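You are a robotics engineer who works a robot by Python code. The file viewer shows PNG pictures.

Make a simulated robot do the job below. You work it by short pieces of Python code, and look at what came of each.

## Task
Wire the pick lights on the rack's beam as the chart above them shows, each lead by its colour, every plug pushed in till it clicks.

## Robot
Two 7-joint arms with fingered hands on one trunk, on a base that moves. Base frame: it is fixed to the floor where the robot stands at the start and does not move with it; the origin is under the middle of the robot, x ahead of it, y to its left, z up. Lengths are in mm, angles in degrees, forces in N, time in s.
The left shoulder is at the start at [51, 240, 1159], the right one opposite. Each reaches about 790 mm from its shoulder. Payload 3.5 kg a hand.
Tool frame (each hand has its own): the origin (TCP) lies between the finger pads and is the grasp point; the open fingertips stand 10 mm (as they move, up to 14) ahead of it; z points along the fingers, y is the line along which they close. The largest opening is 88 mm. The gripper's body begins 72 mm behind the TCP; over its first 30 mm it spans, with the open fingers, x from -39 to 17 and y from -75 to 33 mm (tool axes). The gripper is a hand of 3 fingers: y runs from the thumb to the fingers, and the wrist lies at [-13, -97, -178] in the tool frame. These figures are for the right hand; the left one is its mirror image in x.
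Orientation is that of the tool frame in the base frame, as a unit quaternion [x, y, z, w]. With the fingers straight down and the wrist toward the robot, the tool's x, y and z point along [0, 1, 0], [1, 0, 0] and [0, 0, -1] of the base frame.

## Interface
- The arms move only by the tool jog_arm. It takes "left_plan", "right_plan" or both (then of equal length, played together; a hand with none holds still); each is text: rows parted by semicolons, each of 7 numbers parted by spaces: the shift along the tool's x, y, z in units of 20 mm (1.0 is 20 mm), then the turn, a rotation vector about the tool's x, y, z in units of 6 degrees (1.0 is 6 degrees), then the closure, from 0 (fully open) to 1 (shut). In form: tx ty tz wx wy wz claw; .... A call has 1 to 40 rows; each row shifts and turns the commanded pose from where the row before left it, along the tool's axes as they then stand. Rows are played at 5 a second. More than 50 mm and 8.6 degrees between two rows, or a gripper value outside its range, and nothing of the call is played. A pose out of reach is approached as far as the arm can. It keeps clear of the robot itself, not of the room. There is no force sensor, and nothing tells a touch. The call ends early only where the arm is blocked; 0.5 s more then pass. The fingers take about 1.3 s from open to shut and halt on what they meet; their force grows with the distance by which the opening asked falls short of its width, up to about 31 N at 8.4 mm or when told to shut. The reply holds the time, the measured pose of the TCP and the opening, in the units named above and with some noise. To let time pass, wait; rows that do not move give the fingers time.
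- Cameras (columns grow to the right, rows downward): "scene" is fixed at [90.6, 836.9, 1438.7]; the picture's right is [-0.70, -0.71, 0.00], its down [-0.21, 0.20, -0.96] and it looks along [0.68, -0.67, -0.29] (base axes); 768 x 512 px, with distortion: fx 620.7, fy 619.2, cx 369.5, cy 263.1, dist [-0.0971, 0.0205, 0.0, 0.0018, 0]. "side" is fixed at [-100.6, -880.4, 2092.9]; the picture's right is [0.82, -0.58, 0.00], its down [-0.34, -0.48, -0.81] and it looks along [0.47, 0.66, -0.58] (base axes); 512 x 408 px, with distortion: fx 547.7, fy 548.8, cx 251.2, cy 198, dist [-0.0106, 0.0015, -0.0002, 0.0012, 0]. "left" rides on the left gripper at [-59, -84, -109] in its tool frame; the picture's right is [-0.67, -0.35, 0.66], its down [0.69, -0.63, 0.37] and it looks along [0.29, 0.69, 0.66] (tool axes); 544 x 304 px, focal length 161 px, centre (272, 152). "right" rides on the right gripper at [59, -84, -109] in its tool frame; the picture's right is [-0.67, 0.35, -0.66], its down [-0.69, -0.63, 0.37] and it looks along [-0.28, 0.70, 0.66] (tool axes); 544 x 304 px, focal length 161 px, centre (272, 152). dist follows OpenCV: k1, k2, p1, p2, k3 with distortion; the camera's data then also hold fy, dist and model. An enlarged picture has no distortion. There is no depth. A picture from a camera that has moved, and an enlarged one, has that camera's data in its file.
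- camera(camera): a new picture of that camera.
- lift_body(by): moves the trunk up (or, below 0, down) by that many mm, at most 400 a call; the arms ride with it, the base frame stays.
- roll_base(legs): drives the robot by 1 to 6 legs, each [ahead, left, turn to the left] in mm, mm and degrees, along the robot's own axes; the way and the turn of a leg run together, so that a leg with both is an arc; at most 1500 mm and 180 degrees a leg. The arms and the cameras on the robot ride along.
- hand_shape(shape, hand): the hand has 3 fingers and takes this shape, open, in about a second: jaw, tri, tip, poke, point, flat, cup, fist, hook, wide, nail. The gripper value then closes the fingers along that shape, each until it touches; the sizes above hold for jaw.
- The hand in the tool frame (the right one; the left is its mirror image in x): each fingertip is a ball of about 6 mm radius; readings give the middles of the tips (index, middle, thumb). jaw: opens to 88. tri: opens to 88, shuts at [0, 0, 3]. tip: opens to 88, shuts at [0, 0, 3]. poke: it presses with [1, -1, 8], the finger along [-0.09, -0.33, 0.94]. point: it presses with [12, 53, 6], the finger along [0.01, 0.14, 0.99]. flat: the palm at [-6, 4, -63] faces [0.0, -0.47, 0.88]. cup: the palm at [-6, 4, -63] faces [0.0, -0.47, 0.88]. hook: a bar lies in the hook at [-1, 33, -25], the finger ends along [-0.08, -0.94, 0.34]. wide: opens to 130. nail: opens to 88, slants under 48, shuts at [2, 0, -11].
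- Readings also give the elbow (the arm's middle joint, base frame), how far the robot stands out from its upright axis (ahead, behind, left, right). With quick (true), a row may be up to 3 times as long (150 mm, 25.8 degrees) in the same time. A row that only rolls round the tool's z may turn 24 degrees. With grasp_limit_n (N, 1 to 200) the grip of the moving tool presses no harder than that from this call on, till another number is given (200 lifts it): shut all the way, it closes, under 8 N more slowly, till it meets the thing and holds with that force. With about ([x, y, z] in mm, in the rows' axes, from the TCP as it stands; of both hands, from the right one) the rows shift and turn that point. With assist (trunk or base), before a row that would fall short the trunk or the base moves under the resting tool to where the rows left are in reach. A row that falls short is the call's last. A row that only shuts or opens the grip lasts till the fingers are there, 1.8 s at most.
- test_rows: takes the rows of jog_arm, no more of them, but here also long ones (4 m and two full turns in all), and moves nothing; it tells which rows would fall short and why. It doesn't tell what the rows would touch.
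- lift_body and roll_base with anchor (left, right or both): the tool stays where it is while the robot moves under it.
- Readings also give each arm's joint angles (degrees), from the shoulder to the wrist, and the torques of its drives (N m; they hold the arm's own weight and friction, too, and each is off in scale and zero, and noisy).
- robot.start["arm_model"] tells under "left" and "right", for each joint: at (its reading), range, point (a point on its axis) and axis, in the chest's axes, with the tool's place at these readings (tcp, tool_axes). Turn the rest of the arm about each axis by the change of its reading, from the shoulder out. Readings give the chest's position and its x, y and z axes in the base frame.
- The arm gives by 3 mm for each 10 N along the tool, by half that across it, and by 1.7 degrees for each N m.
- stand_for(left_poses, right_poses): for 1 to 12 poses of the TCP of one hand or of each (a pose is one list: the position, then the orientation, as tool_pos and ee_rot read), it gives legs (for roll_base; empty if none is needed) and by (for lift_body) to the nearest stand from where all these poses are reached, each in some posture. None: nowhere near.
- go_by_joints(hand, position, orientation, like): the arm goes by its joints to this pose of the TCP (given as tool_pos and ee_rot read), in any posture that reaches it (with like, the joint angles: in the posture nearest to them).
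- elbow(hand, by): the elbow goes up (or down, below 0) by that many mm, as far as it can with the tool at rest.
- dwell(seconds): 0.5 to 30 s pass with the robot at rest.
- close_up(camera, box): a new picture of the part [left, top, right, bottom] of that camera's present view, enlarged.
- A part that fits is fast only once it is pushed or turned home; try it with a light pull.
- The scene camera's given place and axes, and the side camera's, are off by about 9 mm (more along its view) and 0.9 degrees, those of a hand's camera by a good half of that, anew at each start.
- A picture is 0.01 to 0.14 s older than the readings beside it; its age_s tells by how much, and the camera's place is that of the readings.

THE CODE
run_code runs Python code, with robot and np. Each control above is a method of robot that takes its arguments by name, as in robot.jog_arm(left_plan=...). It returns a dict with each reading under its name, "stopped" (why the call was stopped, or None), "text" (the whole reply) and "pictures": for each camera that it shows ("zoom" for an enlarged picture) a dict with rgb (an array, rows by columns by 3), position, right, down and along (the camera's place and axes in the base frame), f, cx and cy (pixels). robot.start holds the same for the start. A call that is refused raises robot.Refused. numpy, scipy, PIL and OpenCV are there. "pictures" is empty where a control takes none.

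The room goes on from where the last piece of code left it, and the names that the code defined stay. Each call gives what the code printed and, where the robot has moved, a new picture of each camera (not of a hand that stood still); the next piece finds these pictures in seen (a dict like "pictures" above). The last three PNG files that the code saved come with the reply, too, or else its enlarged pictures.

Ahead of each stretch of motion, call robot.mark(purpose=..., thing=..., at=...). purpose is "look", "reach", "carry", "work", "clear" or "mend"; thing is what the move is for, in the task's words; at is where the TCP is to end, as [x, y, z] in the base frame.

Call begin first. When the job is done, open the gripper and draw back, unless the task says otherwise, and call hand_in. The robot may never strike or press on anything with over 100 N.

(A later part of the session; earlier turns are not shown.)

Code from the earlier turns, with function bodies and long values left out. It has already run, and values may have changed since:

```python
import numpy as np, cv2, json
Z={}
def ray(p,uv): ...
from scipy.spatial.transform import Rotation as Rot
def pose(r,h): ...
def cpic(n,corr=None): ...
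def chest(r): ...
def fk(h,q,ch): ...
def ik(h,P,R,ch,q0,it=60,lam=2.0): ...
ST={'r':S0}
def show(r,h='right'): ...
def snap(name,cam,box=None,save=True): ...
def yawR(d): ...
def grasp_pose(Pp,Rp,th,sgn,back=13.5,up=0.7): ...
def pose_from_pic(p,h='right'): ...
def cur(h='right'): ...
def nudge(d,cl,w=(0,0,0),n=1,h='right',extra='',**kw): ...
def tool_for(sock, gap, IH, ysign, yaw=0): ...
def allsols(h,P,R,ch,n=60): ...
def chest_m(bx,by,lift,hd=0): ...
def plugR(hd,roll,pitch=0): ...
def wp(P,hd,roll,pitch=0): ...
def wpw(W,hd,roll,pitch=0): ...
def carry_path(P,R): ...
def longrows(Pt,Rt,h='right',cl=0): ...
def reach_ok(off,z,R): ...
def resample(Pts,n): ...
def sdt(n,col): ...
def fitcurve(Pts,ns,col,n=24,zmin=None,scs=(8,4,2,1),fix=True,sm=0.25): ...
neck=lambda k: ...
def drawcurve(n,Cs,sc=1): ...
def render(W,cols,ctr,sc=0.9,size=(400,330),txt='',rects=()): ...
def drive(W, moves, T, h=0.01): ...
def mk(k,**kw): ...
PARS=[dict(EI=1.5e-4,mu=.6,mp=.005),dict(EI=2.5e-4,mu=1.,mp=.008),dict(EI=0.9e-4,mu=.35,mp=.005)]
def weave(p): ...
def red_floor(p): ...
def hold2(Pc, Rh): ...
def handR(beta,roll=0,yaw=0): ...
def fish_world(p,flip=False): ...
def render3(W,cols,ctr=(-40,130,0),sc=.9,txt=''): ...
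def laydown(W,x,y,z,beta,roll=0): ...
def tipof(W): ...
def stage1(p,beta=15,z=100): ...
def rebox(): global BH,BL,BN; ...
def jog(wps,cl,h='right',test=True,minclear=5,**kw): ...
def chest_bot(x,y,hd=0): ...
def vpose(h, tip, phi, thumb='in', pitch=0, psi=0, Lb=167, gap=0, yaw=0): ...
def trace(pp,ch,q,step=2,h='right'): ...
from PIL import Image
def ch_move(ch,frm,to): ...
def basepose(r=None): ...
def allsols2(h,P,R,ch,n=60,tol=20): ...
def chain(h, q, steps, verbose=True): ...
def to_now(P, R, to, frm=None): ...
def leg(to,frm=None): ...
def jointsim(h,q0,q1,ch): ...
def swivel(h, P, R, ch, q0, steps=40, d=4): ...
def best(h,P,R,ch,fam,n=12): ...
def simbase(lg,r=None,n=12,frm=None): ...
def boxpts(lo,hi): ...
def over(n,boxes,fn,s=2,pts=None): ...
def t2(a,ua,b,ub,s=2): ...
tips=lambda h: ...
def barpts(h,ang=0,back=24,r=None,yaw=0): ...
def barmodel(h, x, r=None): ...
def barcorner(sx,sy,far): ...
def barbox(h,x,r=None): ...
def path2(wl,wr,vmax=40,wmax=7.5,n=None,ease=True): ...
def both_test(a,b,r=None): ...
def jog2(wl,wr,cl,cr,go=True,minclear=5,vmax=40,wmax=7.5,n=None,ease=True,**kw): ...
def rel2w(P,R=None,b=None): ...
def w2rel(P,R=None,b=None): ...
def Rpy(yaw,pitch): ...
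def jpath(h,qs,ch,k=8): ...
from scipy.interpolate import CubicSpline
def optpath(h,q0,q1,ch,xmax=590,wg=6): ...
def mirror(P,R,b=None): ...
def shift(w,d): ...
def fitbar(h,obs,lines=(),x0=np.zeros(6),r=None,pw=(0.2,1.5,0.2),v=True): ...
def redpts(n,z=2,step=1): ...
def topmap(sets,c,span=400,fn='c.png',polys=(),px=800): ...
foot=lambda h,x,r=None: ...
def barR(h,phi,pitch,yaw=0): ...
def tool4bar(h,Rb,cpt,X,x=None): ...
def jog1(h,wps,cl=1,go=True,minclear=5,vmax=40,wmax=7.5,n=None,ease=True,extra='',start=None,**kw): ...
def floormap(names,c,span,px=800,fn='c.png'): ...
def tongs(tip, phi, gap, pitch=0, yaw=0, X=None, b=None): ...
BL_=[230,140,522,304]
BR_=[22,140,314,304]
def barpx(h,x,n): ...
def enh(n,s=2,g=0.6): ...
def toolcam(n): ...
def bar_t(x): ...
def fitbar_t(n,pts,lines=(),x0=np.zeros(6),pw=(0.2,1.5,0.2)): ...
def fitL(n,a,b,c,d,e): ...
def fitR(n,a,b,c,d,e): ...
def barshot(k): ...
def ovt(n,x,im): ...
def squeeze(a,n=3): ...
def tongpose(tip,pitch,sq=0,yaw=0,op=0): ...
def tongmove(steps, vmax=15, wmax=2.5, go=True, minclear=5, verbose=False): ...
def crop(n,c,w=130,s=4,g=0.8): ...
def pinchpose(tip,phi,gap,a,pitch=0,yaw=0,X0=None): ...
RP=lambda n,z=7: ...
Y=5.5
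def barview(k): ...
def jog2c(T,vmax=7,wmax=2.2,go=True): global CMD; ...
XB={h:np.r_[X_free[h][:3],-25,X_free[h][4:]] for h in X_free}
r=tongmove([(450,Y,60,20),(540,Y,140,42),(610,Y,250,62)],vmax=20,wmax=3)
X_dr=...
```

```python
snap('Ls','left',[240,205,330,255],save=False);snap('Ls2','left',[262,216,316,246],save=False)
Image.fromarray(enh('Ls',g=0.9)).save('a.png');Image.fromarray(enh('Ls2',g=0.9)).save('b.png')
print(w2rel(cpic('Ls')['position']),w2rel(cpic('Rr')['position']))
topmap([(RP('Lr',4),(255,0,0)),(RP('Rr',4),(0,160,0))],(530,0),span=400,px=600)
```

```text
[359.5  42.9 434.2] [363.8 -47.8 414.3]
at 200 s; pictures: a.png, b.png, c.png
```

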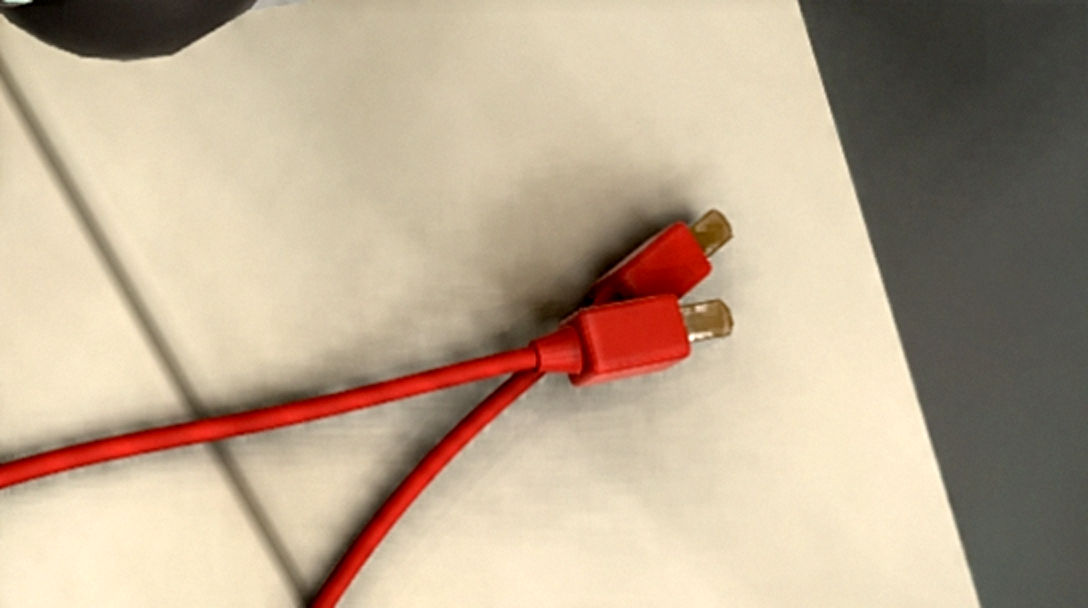

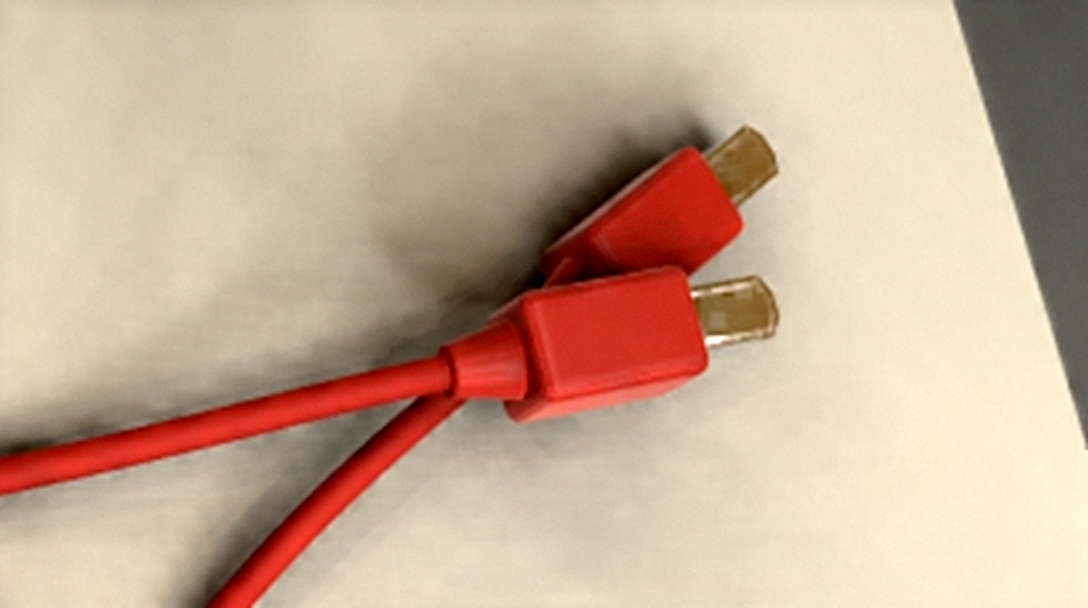

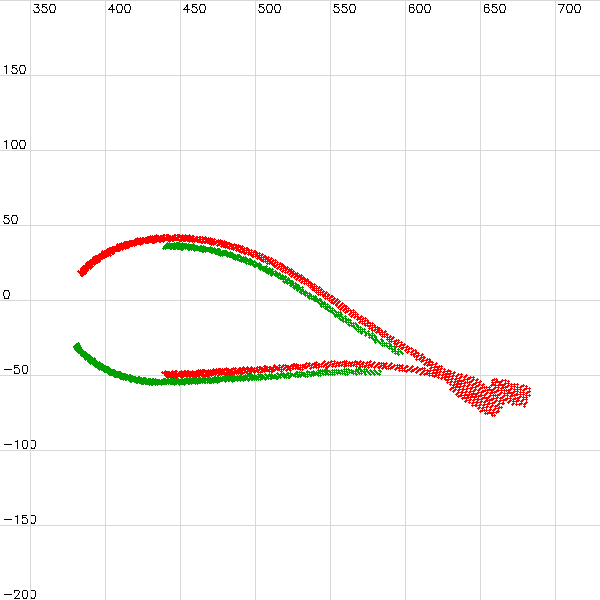

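```python
X0={h:np.r_[X_dr[h][:3],-15,X_dr[h][4:]] for h in X_dr}
seq=[pinchpose((560,0,150),17,70,None,35,X0=X0),pinchpose((430,0,50),20,130,None,4,X0=X0)]
robot.mark(purpose='mend',thing='red lead on the floor',at=[520,190,200])
r=jog2([s['left'] for s in seq],[s['right'] for s in seq],1,1,vmax=30,wmax=5)
if r is not None:
    lg=leg((136,237,5));print(lg);simbase(lg)
    r=robot.roll_base(legs=[lg]);show(r,'left');show(r,'right');print(basepose(),r['stands out'])
    XB=X0;barview('t')
    snap('Ltw','left',BL_,save=False);snap('Rtw','right',BR_,save=False)
    Image.fromarray(np.vstack([enh('Ltw',g=0.9),enh('Rtw',g=0.8)])).save('c.png')
```

```text
13 rows; room (62, 3, 'bench', 'L', 11) hand-hand 37 margin 2 qL [ 27.  14. -31.  71. 162.  64. -66.] qR [ 30.  21. -44.  71. 162.  59. -45.]
t 203.1 stopped None | left [365.5 396.6 206.3] open 8.0 q [28.5, 17.3, -35.7, 72.3, 163.8, 64.4, -62.1] elbow [98.3, 512.5, 568.1] clear (67, 3, 'bench')
t 203.1 stopped None | right [416.5 141.8 202.6] open 10.5 q [29.8, 21.2, -44.6, 72.3, 161.3, 59.2, -45.1] elbow [229.0, -83.5, 569.2] clear (240, 15, 'low')
   err left [-0.9  0.4  0. ] [ 0.1  0.  -0.3] [[-4.3, 9.4, 2.8], [10.3, 10.3, 3.6], [0.6, -12.2, 2.0]]
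   err right [ 0.7 -0.7 -0. ] [ 0.1 -0.4  0.4] [[3.7, 10.0, 2.9], [-8.5, 11.4, 2.9], [-0.9, -11.8, 1.3]]
[160.7, 29.3, -6.5]
end [135.9 237. ] 5.0 {'left': (30, 3, 'bench'), 'right': (100, 15, 'low')}
t 204.9 stopped None | left [543.3 404.9 206.1] open 8.0 q [28.5, 17.3, -35.7, 72.4, 163.7, 64.4, -62.0] elbow [290.7, 551.0, 566.7] clear (29, 3, 'bench')
t 204.9 stopped None | right [562.8 146.3 202.9] open 10.5 q [29.8, 21.2, -44.6, 72.4, 161.2, 59.3, -45.1] elbow [352.5, -59.0, 572.4] clear (100, 15, 'low')
[136.9 237.6   5.1] [466.0, 260.0, 376.0, 393.0]
at 205 s; pictures: scene, right, left, side, a.png, b.png, c.png
```

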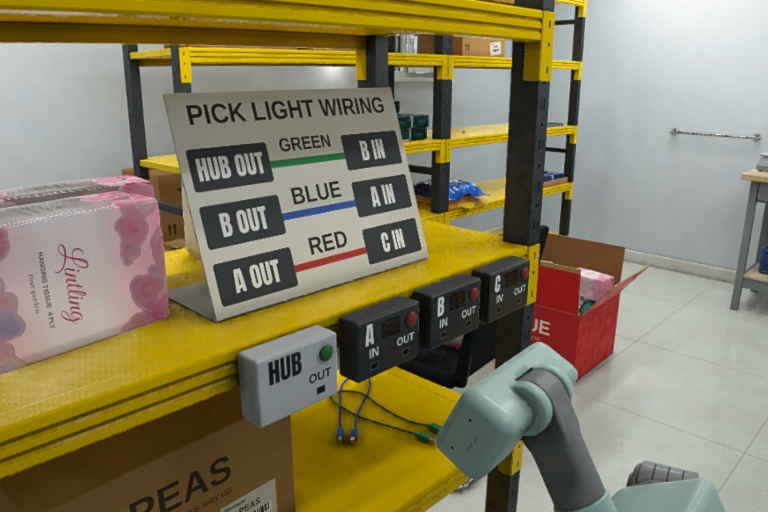

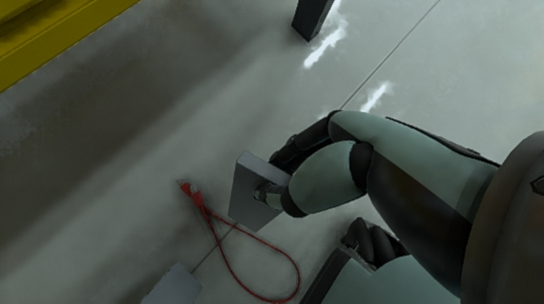

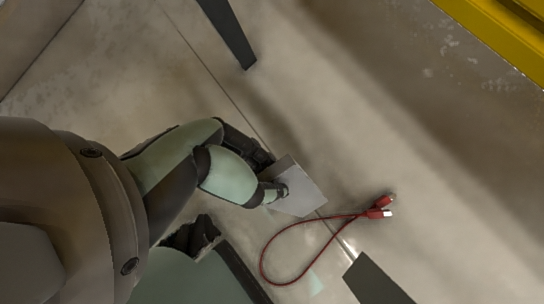

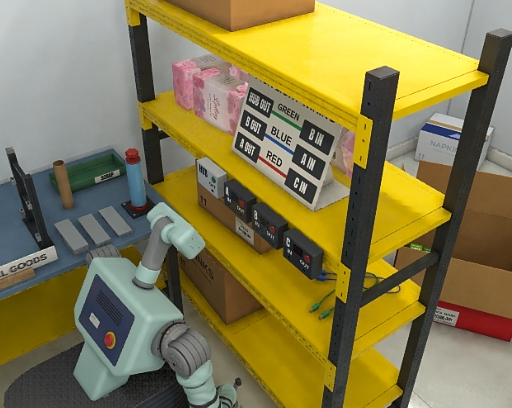

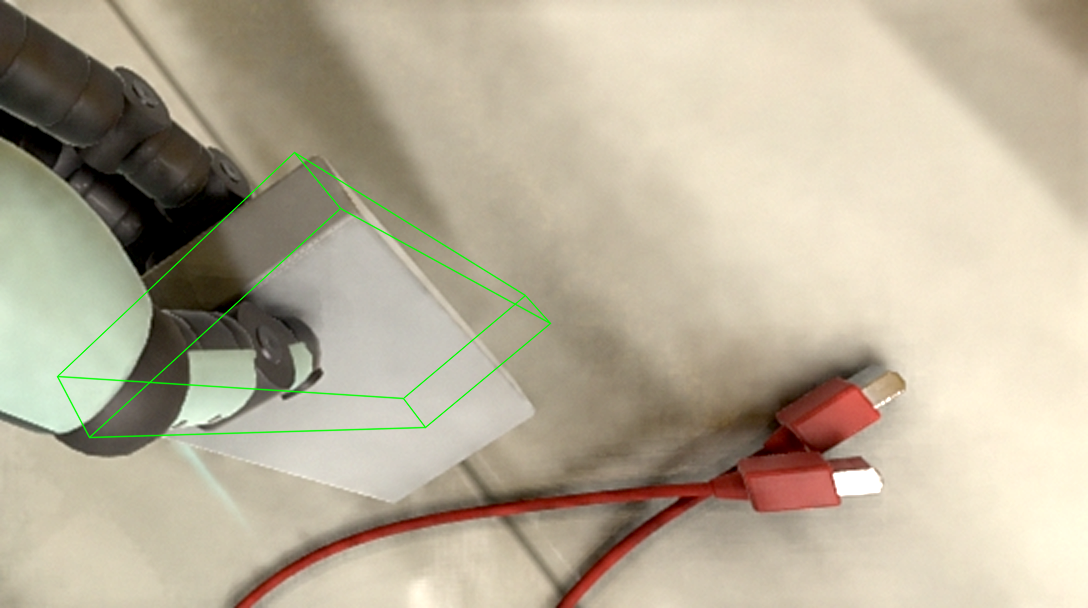

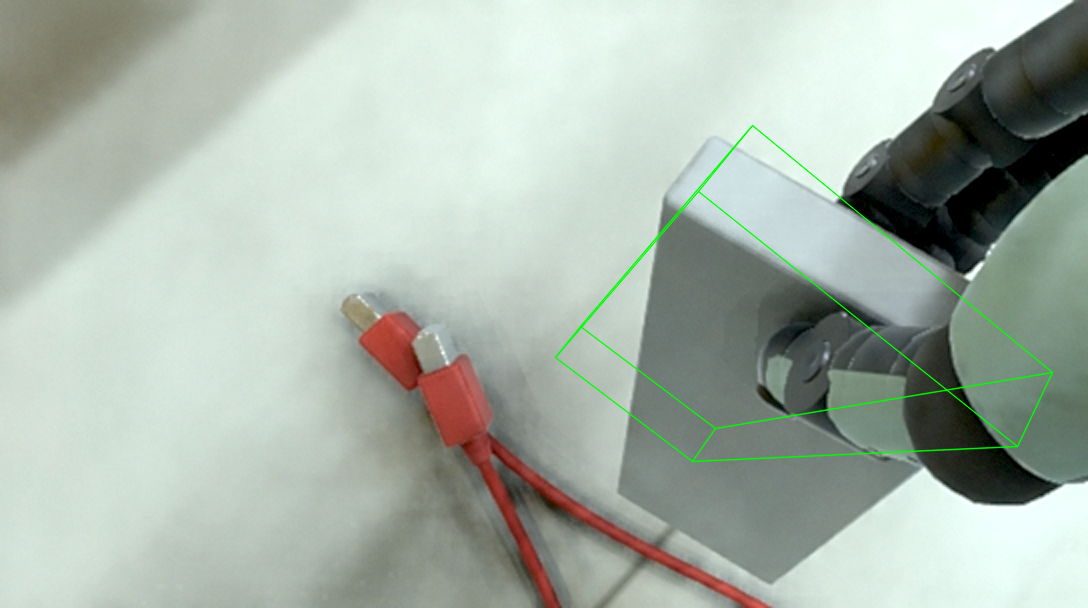

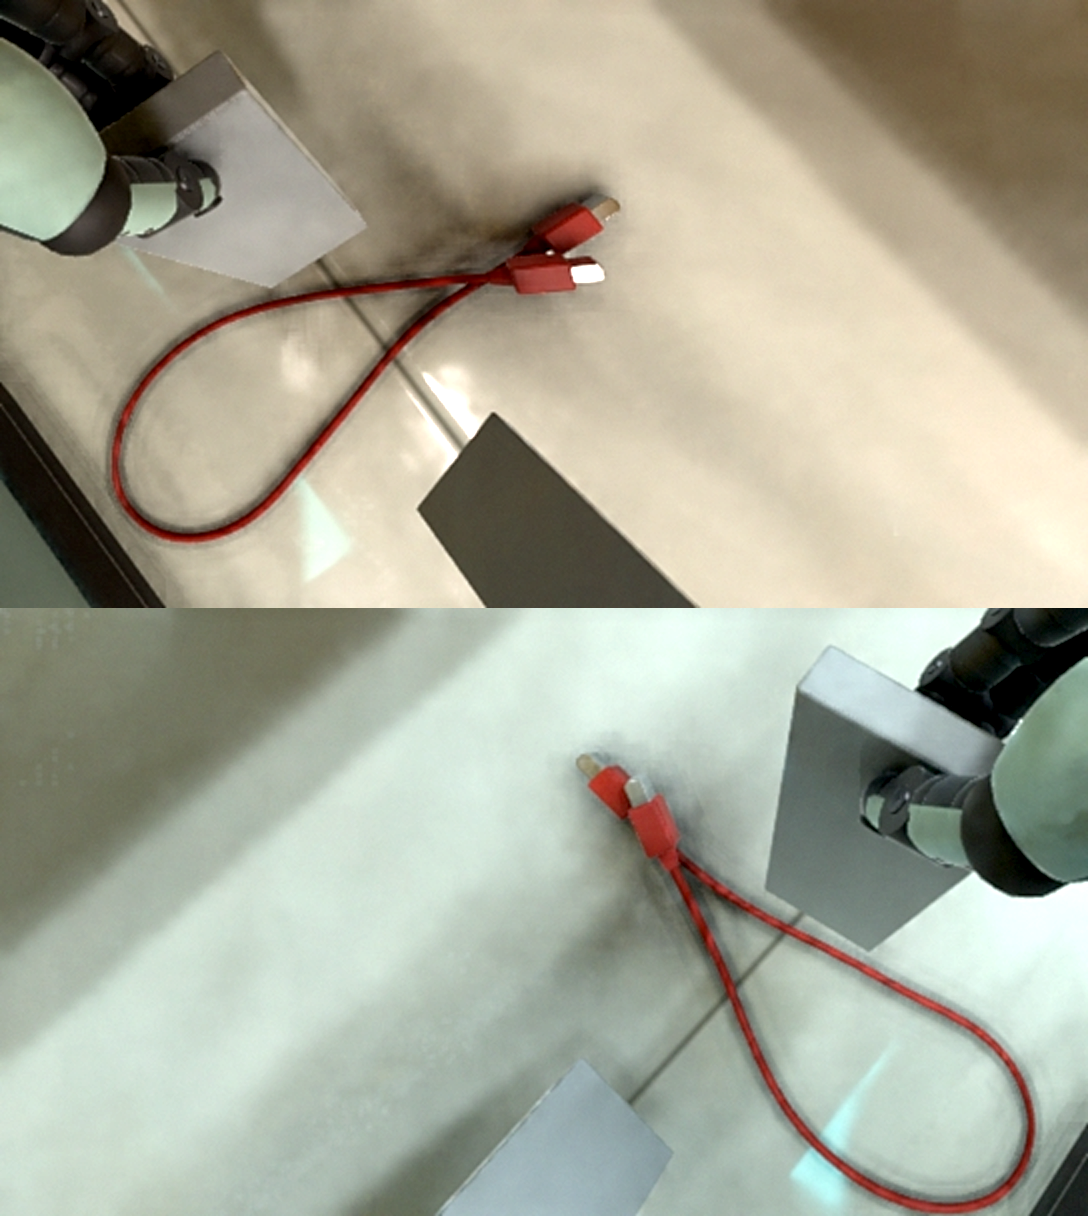

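```python
X_t={'left':fitL('Lt',(317,153),(353,213),(537,411),(393,503),(170,438)),'right':fitR('Rt',(713,134),(662,201),(617,492),(772,586),(920,468))}
for h in XB:print(h,np.array([w2rel(X) for X in foot(h,X_t[h])]))
def centerline(n,pts,s=2):
    # refine rough points to the red ridge
    im=Z[n]['rgb'].astype(float);red=np.clip(im[...,0]-0.5*(im[...,1]+im[...,2])-15,0,None);from scipy.ndimage import map_coordinates
    pts=(np.array(pts,float)+.5)/s-.5;d=np.r_[0,np.cumsum(np.linalg.norm(np.diff(pts,axis=0),axis=1))];f=CubicSpline(d,pts);u=np.arange(0,d[-1],3.);out=[]
    for p,t in zip(f(u),f(u,1)):
        nrm=np.array([-t[1],t[0]])/np.linalg.norm(t);k=np.arange(-7,7.1,0.5);Q_=p+np.outer(k,nrm);w=map_coordinates(red,[Q_[:,1],Q_[:,0]],order=1);w=np.clip(w-w.max()*0.3,0,None)
        if w.sum()>0:out.append(p+nrm*(w@k)/w.sum())
    return np.array(out)
def tricurve(n1,c1,n2,c2):
    p1,p2=cpic(n1),cpic(n2);out=[]
    for uv in c1:
        o,d=ray(p1,uv);best=None
        zs=np.arange(-12,30,0.25);X=o+np.outer((zs-o[2])/d[2],d);D=X-p2['position'];zz=D@p2['along'];U=np.stack([D@p2['right']/zz*p2['f']+p2['cx'],D@p2['down']/zz*p2['f']+p2['cy']],1)
        cc=np.stack([np.interp(np.arange(0,len(c2)-1,0.1),np.arange(len(c2)),c2[:,k]) for k in (0,1)],1)
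        dist=np.linalg.norm(U[:,None]-cc[None],axis=2).min(1);i=dist.argmin()
        if dist[i]<0.4:out.append(X[i])
    return np.array(out)
upL=centerline('Ltw',[(470,279),(420,284),(340,293),(270,306),(210,328),(160,367)]);upR=centerline('Rtw',[(680,880-608),(700,922-608),(733,1000-608),(760,1068-608),(800,1133-608),(850,1178-608),(900,1202-608)])
loL=centerline('Ltw',[(465,291),(430,317),(390,356),(340,420),(290,481),(240,526)]);loR=centerline('Rtw',[(690,868-608),(730,897-608),(790,931-608),(860,965-608),(930,1002-608),(985,1035-608)])
for nm,a,b in (('upper',upL,upR),('lower',loL,loR)):
    X=np.array([w2rel(x) for x in tricurve('Ltw',a,'Rtw',b)]);print(nm);print(X[::4].T)
topmap([(RP('Ltw',4),(255,0,0)),(RP('Rtw',4),(0,160,0))],(420,0),span=400,px=600,polys=[(np.array([w2rel(X) for X in foot(h,X_t[h])]),(0,0,0)) for h in XB])
```

```text
Lt [ 2.5 -0.5  3.2 -9.  13.2  1.5] res [-0.5  0.6  0.3 -0.7 -0.8  0.9  0.8 -0.8  0.3]
Rt [ -1.    0.    3.3  -7.7 -25.    0.8] res [-1.6  1.6  1.1 -2.   0.4  0.6 -0.6 -1.   1. ]
left [[433.7  48.6  55.9]
 [435.2  59.4  50.8]
 [381.2  67.   51.1]
 [379.7  56.2  56.2]]
right [[361.2 -54.1  59. ]
 [362.3 -64.8  53.7]
 [415.8 -56.3  47.3]
 [414.8 -45.7  52.7]]
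upper
[[448.8 440.3 429.9 419.3 408.3 397.  385.6 373.7 361.5 348.7 335.1 320.9 306.2 291.2]
 [-14.2  -8.3  -2.7   3.1   8.9  15.1  21.7  28.1  34.3  39.9  44.7  48.4  50.5  51.2]
 [ 14.    8.    6.    3.2   1.   -0.2  -1.   -2.   -2.   -2.   -2.2  -2.8  -3.2  -3.5]]
lower
[[444.  430.9 417.7 404.4 390.9 377.5 364.2 350.9 337.5 324.1 310.4 296.4 282.3]
 [-18.9 -19.8 -20.1 -21.2 -23.2 -25.7 -28.4 -30.8 -32.8 -35.  -37.3 -39.8 -41.8]
 [ -0.2   1.2  -0.8  -1.8  -2.8  -3.2  -3.2  -2.8  -2.   -1.5  -1.5  -2.   -2.2]]
at 205 s; pictures: c.png
```

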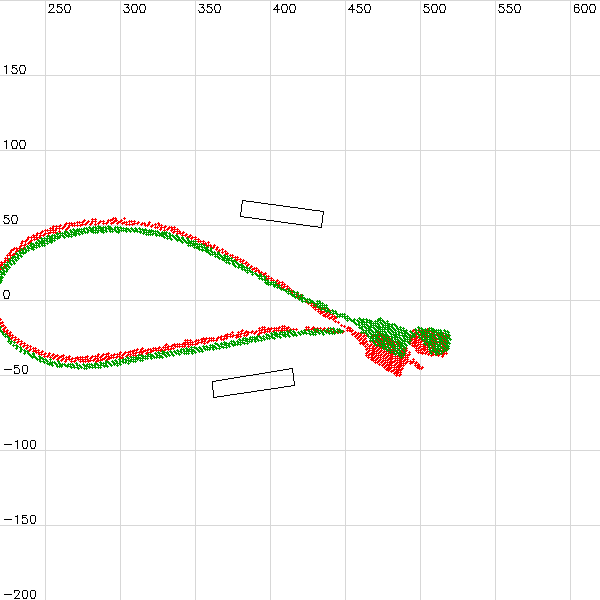

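```python
XB={h:X_t[h].copy() for h in X_t}
def barpose(h,pt,X,phi,yaw=0,pitch=0,a=None,b=None):
    # pt: point in the bar frame, X: where it is to be (robot frame); phi: lean; a: in-grip angle
    b=basepose() if b is None else b;x=XB[h].copy()
    if a is not None:x[3]=a
    Rb=yawR(b[2]+yaw)@Rot.from_euler('y',-pitch,degrees=True).as_matrix()@vpose(h,(0,0,0),phi)[1]
    return tool4bar(h,Rb,np.array(pt,float),rel2w(X,b=b),x)
LE=barcorner(0,-1,1);RC=barcorner(1,-1,1)
chn=chest(ST['r'])
for yl,pl,fl in [(-25,0,25),(-15,0,25),(-15,4,25),(-20,4,22),(-10,3,25)]:
    P,R=barpose('left',LE,(438,-2,7),fl,yl,pl);q,ok=ik('left',P,R,chn,ST['r']['left_joint angles']);print('L',yl,pl,fl,np.round(q),ok,w2rel(fk('left',q,chn)[2][5]))
for yr,pr,fr in [(5,0,12),(10,0,12),(10,0,18),(0,0,18)]:
    P,R=barpose('right',RC,(438,-2,7.5),fr,yr,pr);q,ok=ik('right',P,R,chn,ST['r']['right_joint angles']);print('R',yr,pr,fr,np.round(q),ok,w2rel(fk('right',q,chn)[2][5]))
# hanger poses for the left
for lift,ch in (('bottom',chn),('-80',ch_move(chest_m(0,0,-80),(0,0,0),basepose()))):
  for z in ((350,) if lift=='bottom' else (600,)):
    for yaw in (0,30,60):
        q=np.array(ST['r']['left_joint angles']);out=[]
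        for f,zz,yy in zip(np.linspace(25,98,12),np.linspace(z-200,z,12),np.r_[np.linspace(0,yaw,6),[yaw]*6]):
            P,R=barpose('left',LE,(450+yy*1.5,0,zz),f,yy,0,-18);q,ok=ik('left',P,R,ch,q);out.append(ok)
        print(lift,yaw,''.join('1' if o else '0' for o in out),np.round(q),w2rel(fk('left',q,ch)[2][5]))
```

```text
L -25 0 25 [ 51.  -3. -13.  23. 162.  36. -81.] True [430.8 104.2 352.8]
L -15 0 25 [ 45.  -0. -24.  32. 162.  42. -66.] True [412.5 101.3 352.8]
L -15 4 25 [ 42.   3. -33.  38. 162.  40. -57.] True [389.3 107.5 348.4]
L -20 4 22 [ 43.   3. -37.  38. 160.  43. -57.] True [392.5  94.3 352.8]
L -10 3 25 [ 41.   3. -33.  39. 160.  43. -52.] True [385.8 101.8 349.7]
R 5 0 12 [ 40.  -4. -48.  35. 129.  62. -20.] True [319.6 -18.  349.5]
R 10 0 12 [ 40.  -2. -49.  38. 130.  60. -24.] True [321.4 -28.4 349.7]
R 10 0 18 [ 37.   3. -46.  44. 136.  52. -25.] True [327.7 -63.5 347.1]
R 0 0 18 [ 37.  -1. -44.  41. 132.  57. -17.] True [318.7 -43.4 347.1]
bottom 0 101000100000 [  52.   15.   91.    7.  162.  109. -170.] [395.7 361.2 330.3]
bottom 30 100000000000 [  48.  -19.  106.   60.  162.  123. -170.] [262.3 285.1 335.3]
bottom 60 100001111111 [  8. -14.   4.  55. 162. -54.  25.] [200.4 134.9 330. ]
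-80 0 111111111000 [  43.   12.   86.   11.  162.  111. -170.] [395.8 361.1 581.4]
-80 30 111100000000 [  41.  -21.  106.   66.  162.  123. -170.] [269.  309.3 585.1]
-80 60 111111111111 [ -7.  -9. -10.  69. 162. -33.  23.] [200.5 134.9 580. ]
at 205 s; pictures: none, as the robot has not moved
```

```python
def notch(x,yl,yr,z,al=None,ar=None,fl=20,fr=15,yawl=-12,yawr=12,pl=3,pr=0,dz=1.5):
    return {'left':barpose('left',LE,(x,yl,z),fl,yawl,pl,al),'right':barpose('right',RC,(x,yr,z+dz),fr,yawr,pr,ar)}
CMD={h:pose(ST['r'],h) for h in XB}
seq=[notch(441,16,-20,27),notch(441,12,-17,6.5),notch(441,-5,-4,6.5),notch(441,-5,-5,6.5,-13,-12)]
jog2c(seq,go=False)
robot.mark(purpose='mend',thing='red lead on the floor',at=seq[0]['right'][0].round().tolist())
r=jog2c(seq[:1],vmax=12,wmax=3)
if r is not None:
    barview('u')
```

```text
18 rows; room (37, 3, 'bench', 'L', 0) hand-hand 31 margin 2 qL [ 41.   1. -31.  38. 156.  45. -54.] qR [ 37.   5. -48.  46. 139.  51. -27.]
7 rows; room (37, 3, 'bench', 'L', 0) hand-hand 64 margin 2 qL [ 36.   5. -33.  52. 151.  57. -58.] qR [ 34.   8. -49.  56. 137.  62. -33.]
t 207.1 stopped None | left [574.4 358.4 182.7] open 7.5 q [36.1, 5.4, -33.9, 53.9, 151.7, 57.8, -57.6] elbow [327.5, 484.8, 562.5] clear (66, 1, 'bench')
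t 207.1 stopped None | right [567.  198.9 189.5] open 11.0 q [34.3, 8.4, -49.1, 57.3, 136.5, 63.5, -34.2] elbow [359.5, 13.9, 562.0] clear (117, 15, 'low')
   err left [-1.   0.3 -0.8] [-0.1  0.1 -0. ] [[-4.3, 9.4, 2.8], [10.3, 9.4, 2.8], [0.1, -12.6, 3.0]] [3.99, -0.04, 0.85, 3.05, -0.11, -0.11, 0.09]
   err right [ 1.9 -1.5 -0.5] [-0.2 -0.1  0.3] [[3.7, 10.0, 2.9], [-8.5, 11.4, 2.9], [-0.9, -11.8, 1.3]] [5.2, -0.96, 0.04, 2.63, -0.38, -0.08, -0.04]
at 207 s; pictures: scene, right, left, side, a.png, b.png
```

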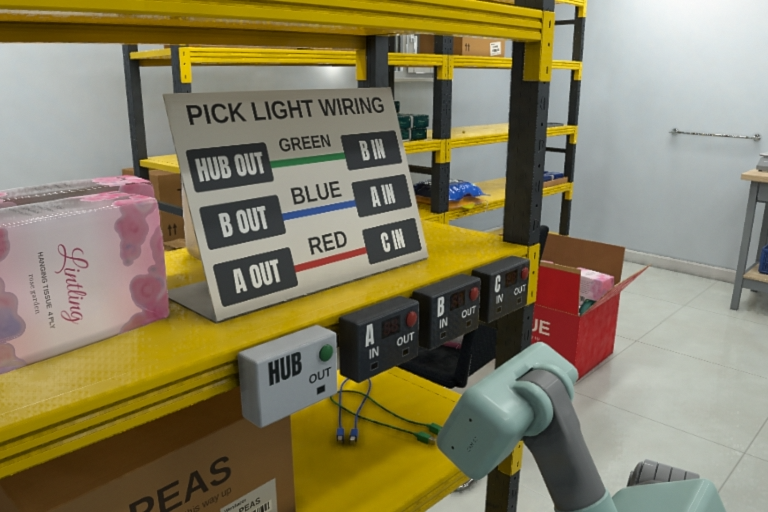

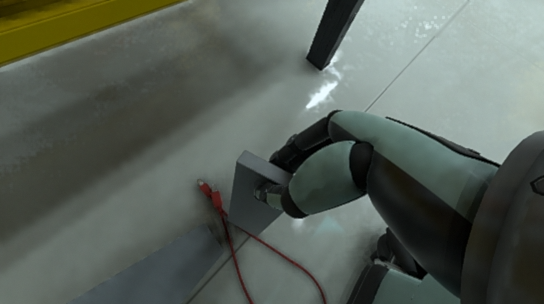

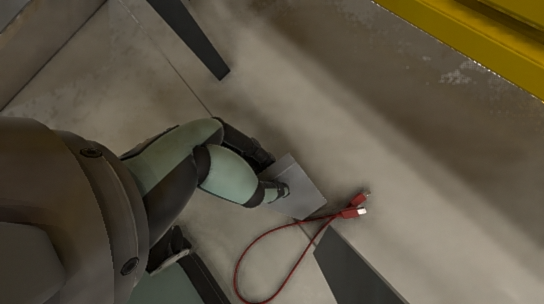

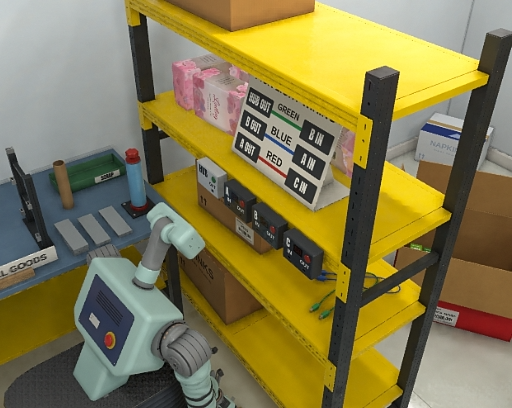

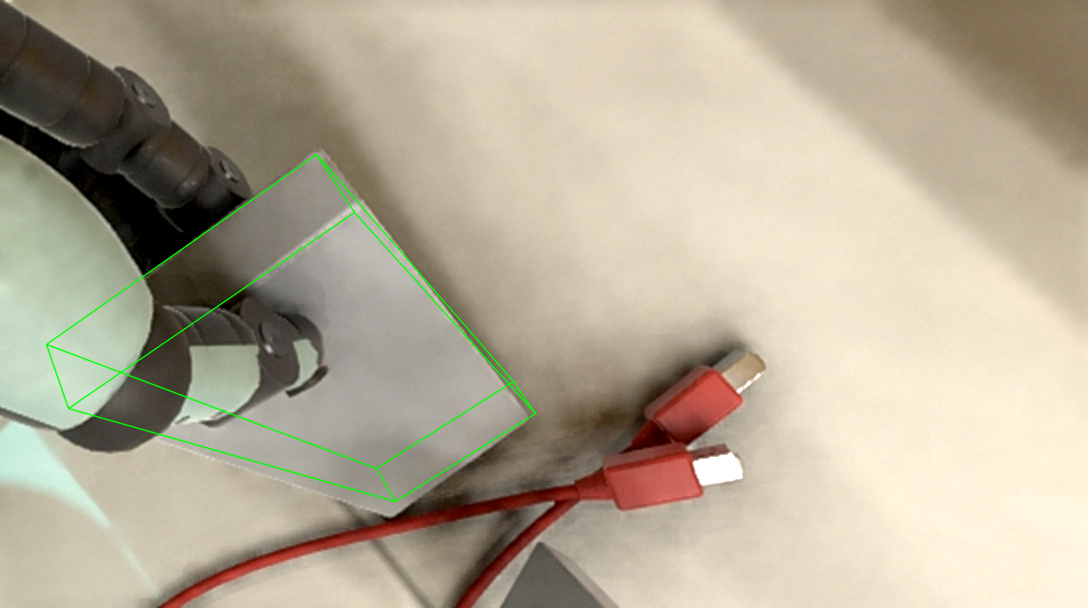

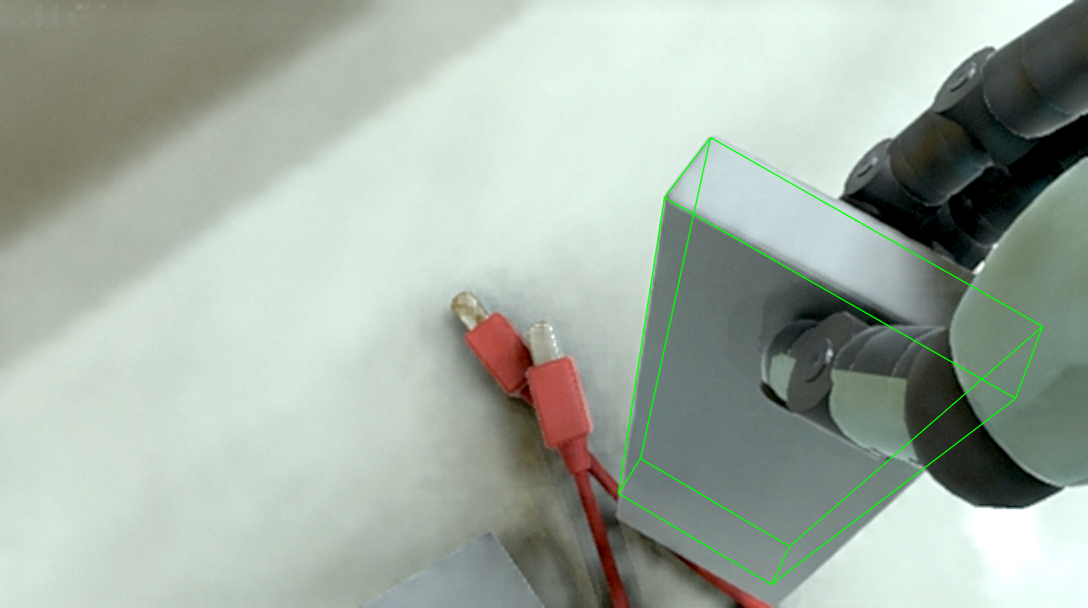

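```python
snap('Luz','left',[270,190,380,252],save=False);snap('Ruz','right',[180,185,300,252],save=False)
Image.fromarray(enh('Luz',g=0.8)).save('a.png');Image.fromarray(enh('Ruz',g=0.8)).save('b.png')
```

```text
at 207 s; pictures: a.png, b.png
```

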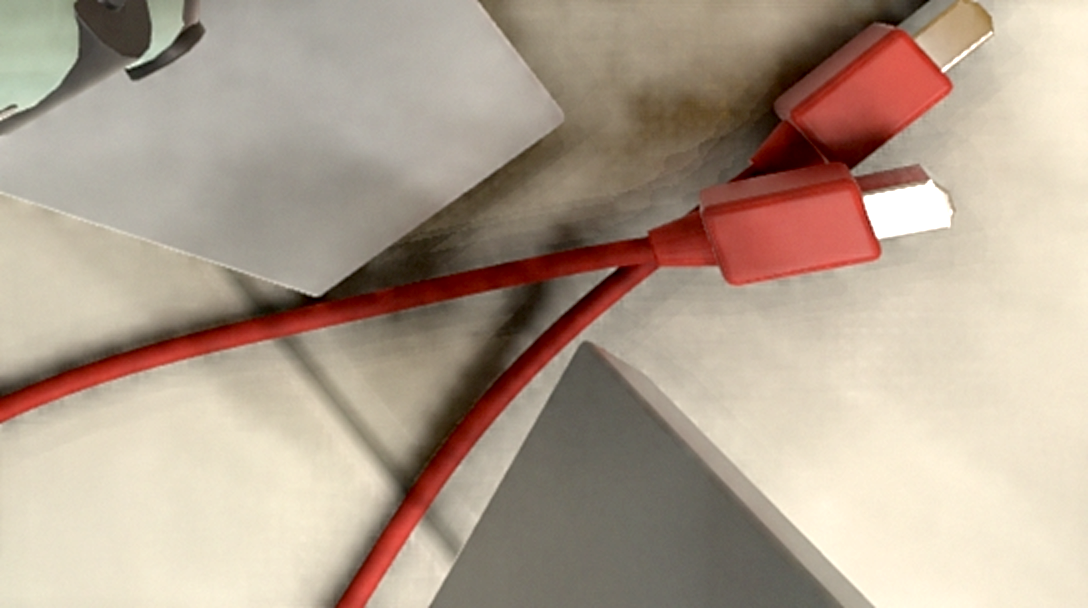

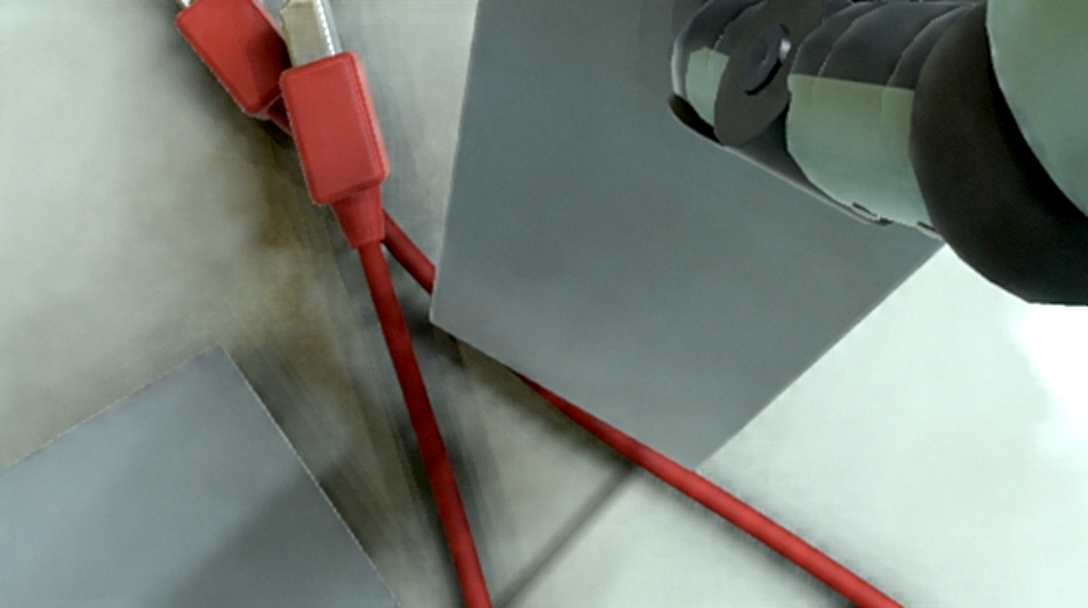

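```python
for nm,ua,ub in [('L front corner',(566,118),(219,342)),('R front corner',(586,339),(429,320)),('upper relief end',(651,248),(368,243)),('upper body rear right top',(730,283),(388,177)),('lower body rear left top',(790,117),(255,114)),('lower x tile line',(409,508),(637,452))]:
    X,e=t2('Luz',ua,'Ruz',ub);print(nm,w2rel(X),e)
upL=centerline('Luz',[(635,251),(520,272),(400,297),(280,324),(140,365),(20,403)]);upR=centerline('Ruz',[(373,258),(395,330),(420,410),(448,495),(478,595)])
loL=centerline('Luz',[(630,277),(570,322),(500,392),(430,482),(355,595)]);loR=centerline('Ruz',[(560,403),(640,454),(740,512),(880,598)])
for nm,a,b in (('upper',upL,upR),('lower',loL,loR)):
    X=np.array([w2rel(x) for x in tricurve('Luz',a,'Ruz',b)]);print(nm);print(X[::6].T)
XB['left']=fitbar_t('Lu',[((-1,1,0),(318,149)),((-1,-1,0),(360,203)),((-1,-1,1),(534,410)),((1,-1,1),(392,517))],[((1,-1,0),(1,-1,1),(165,441))])
XB['right']=fitbar_t('Ru',[((1,1,0),(711,134)),((1,-1,0),(663,199)),((1,-1,1),(615,517))],[((-1,-1,0),(-1,-1,1),(920,474)),((-1,-1,0),(-1,-1,1),(782,602)),((1,-1,1),(-1,-1,1),(700,568))])
for h in XB:print(h,np.array([w2rel(X) for X in foot(h,XB[h])]))
```

```text
L front corner [464.6   8.6  19.2] [0.3, 0.3]
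R front corner [438.4 -18.6  20.8] [0.1, 0.1]
upper relief end [458.  -19.3   6.8] [0.5, 0.5]
upper body rear right top [463.4 -30.9  12.6] [0.4, 0.4]
lower body rear left top [493.6 -21.6   2.5] [0.5, 0.5]
lower x tile line [389.4 -24.1  -6. ] [1.4, 1.4]
upper
[[454.7 449.3 443.6 437.9 431.9 425.8 419.5 413.4 406.9 400.5]
 [-17.8 -14.6 -11.4  -8.2  -4.9  -1.7   1.5   5.    8.3  11.9]
 [  8.    5.    3.3   0.5  -0.3  -2.3  -4.3  -4.8  -5.5  -6.8]]
lower
[[408.6 401.5 394.  387.1 379.9 372.9]
 [-21.5 -22.6 -23.9 -25.3 -26.6 -28.1]
 [ -5.   -6.3  -8.8  -9.  -10.  -10.5]]
Lu [ 2.2 -0.6  4.8 -9.2 13.9 -2.7] res [ 0.   0.1 -0.2 -0.6 -2.   2.1  2.1 -2.  -0.1]
Ru [ -1.3  -0.1   3.4  -5.6 -26.1   0.9] res [-1.1  1.6  0.7 -1.9  0.2  0.7  0.9 -0.9  0.4]
left [[465.   10.5  25.3]
 [466.7  21.6  21.2]
 [412.7  29.7  20.7]
 [411.   18.6  24.8]]
right [[384.8 -29.1  30.1]
 [387.2 -40.3  26.6]
 [440.5 -28.5  25.5]
 [438.1 -17.3  29. ]]
at 207 s; pictures: none, as the robot has not moved
```

```python
def notch(x,yl,yr,zl,zr,al=None,ar=None,fl=20,fr=15,yawl=-16,yawr=10,pl=2,pr=0,dx=4):
    return {'left':barpose('left',LE,(x+dx,yl,zl),fl,yawl,pl,al),'right':barpose('right',RC,(x,yr,zr),fr,yawr,pr,ar)}
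CMD={h:pose(ST['r'],h) for h in XB}
seq=[notch(445,6,-21,12,14),notch(445,3,-20,4,6),notch(445,-11.7,-10.5,4,6),notch(445,-11.7,-10.5,4,6,-12,-9)]
robot.mark(purpose='mend',thing='red lead on the floor',at=seq[-1]['right'][0].round().tolist())
r=jog2c(seq,vmax=4,wmax=1.5)
def notchview(k):
    snap('L'+k+'z','left',[265,180,375,242],save=False);snap('R'+k+'z','right',[175,180,295,247],save=False)
    Image.fromarray(enh('L'+k+'z',g=0.8)).save('a.png');Image.fromarray(enh('R'+k+'z',g=0.8)).save('b.png')
if r is not None: notchview('v')
```

```text
15 rows; room (60, 15, 'low', 'L', 14) hand-hand 32 margin 7 qL [ 46.  -0. -32.  32. 157.  40. -57.] qR [ 38.   2. -48.  42. 134.  54. -22.]
t 210.6 stopped None | left [593.1 333.1 160.9] open 8.8 q [44.5, 0.2, -32.1, 34.5, 156.2, 41.2, -57.5] elbow [368.7, 457.7, 573.0] clear (61, 15, 'low')
t 210.6 stopped None | right [566.5 211.7 168.7] open 11.1 q [37.3, 2.8, -47.8, 43.7, 133.3, 54.9, -23.3] elbow [367.9, 46.7, 564.8] clear (115, 15, 'low')
   err left [ 0.9  0.4 -0.8] [-0.3 -0.2 -0.1] [[-5.3, 7.7, 2.9], [9.7, 9.5, 3.2], [-0.2, -12.5, 1.5]] [4.97, -1.06, 0.7, 2.44, 0.02, -0.21, 0.12]
   err right [0.4 0.7 1.1] [ 0.1  0.4 -0. ] [[3.7, 10.0, 2.9], [-8.5, 11.4, 2.9], [-1.1, -10.8, 2.8]] [6.29, -1.78, -0.16, 2.23, -0.25, -0.18, 0.02]
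at 211 s; pictures: scene, right, left, side, a.png, b.png
```

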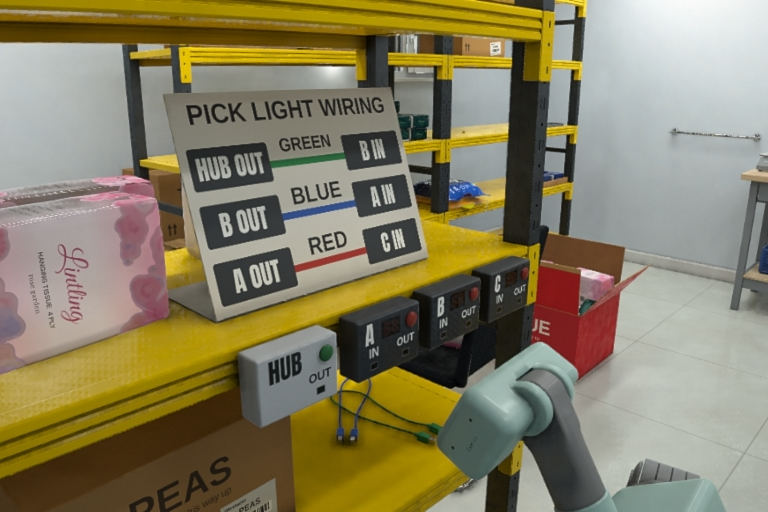

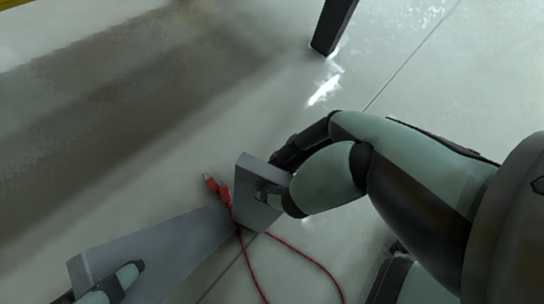

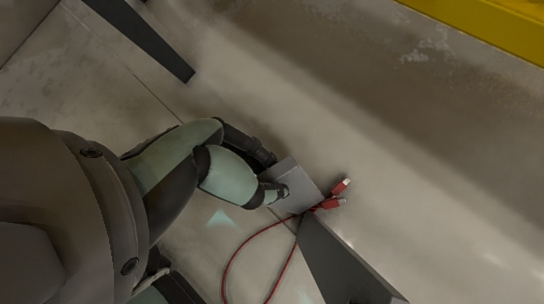

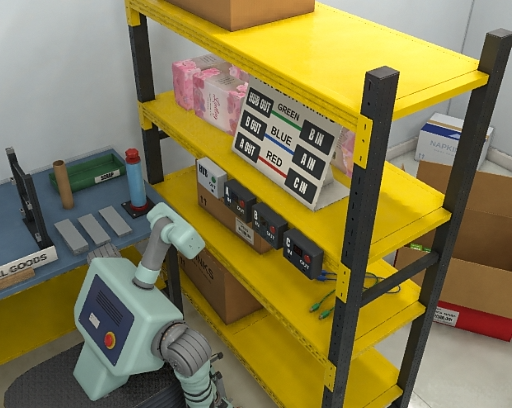

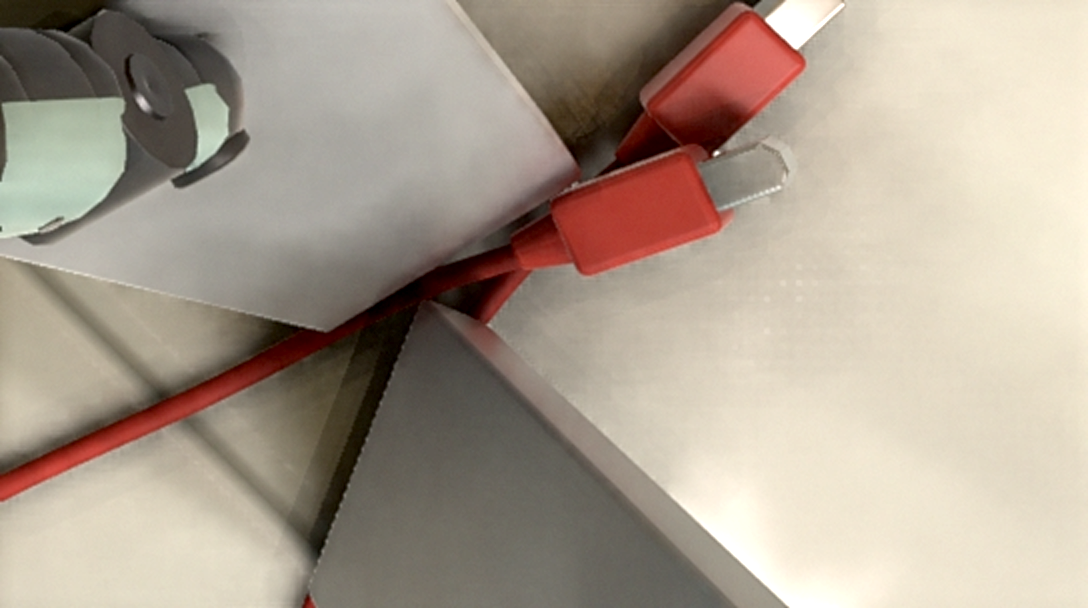

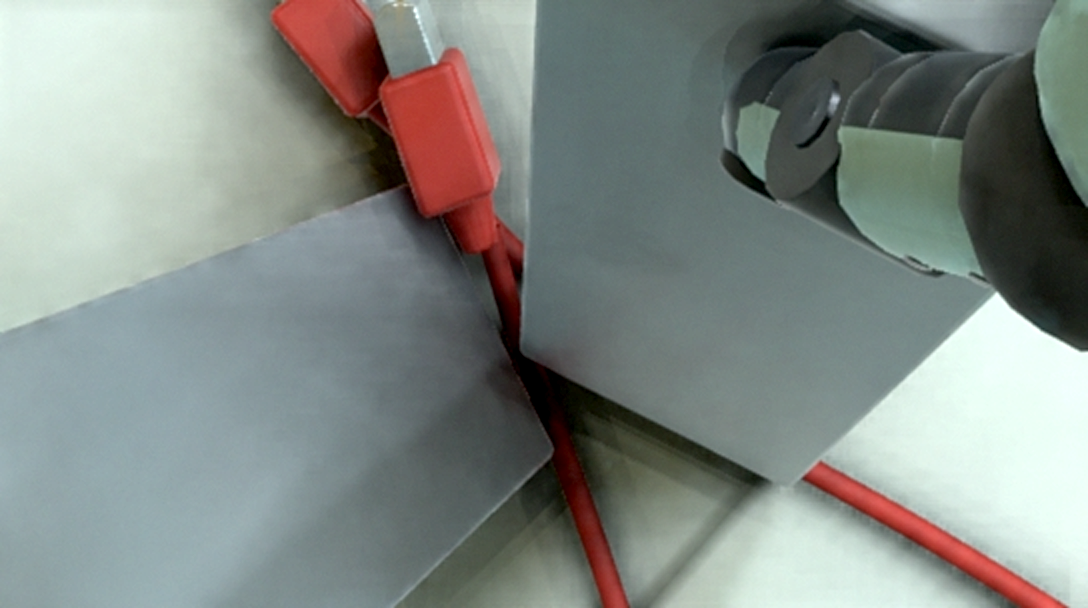

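```python
for nm,ua,ub in [('R front corner',(424,301),(521,353)),('L rear corner',(328,333),(555,452)),('L front corner',(581,173),(408,183)),('R rear corner',(308,592),(786,487)),('upper relief end',(515,253),(478,250)),('upper body rear right top',(585,274),(488,188)),('lower body rear left top',(648,108),(352,117))]:
    X,e=t2('Lvz',ua,'Rvz',ub);print(nm,w2rel(X),e)
upL=centerline('Lvz',[(500,261),(440,281),(370,316),(290,353),(170,410),(10,485)]);upR=centerline('Rvz',[(492,258),(508,305),(530,355),(560,435),(585,510),(613,600)])
X=np.array([w2rel(x) for x in tricurve('Lvz',upL,'Rvz',upR)]);print(X[::4].T)
snap('Lvw','left',[200,190,404,304],save=False);snap('Rvw','right',[170,190,374,304],save=False)
Image.fromarray(enh('Lvw',g=0.8)).save('a.png');Image.fromarray(enh('Rvw',g=0.8)).save('b.png')
```

```text
R front corner [439.9  -8.4   0.7] [0.1, 0.1]
L rear corner [423.2   1.2  -5.3] [0.4, 0.4]
L front corner [476.8 -17.4   3.5] [0.7, 0.7]
R rear corner [385.7 -21.3   2.4] [0.4, 0.4]
upper relief end [458.  -16.5   2.7] [0.9, 0.9]
upper body rear right top [463.1 -26.5  11.5] [0.9, 0.9]
lower body rear left top [493.5 -19.9   5. ] [0.5, 0.5]
[[453.1 449.4 445.7 427.  423.  419.1 415.1 411.  406.8 402.7]
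 [-16.6 -14.2 -11.8  -2.6  -0.3   2.1   4.3   6.4   8.5  10.6]
 [ -4.3  -5.3  -4.8  -9.5  -9.   -8.8  -8.   -7.5  -7.5  -7. ]]
at 212 s; pictures: a.png, b.png
```

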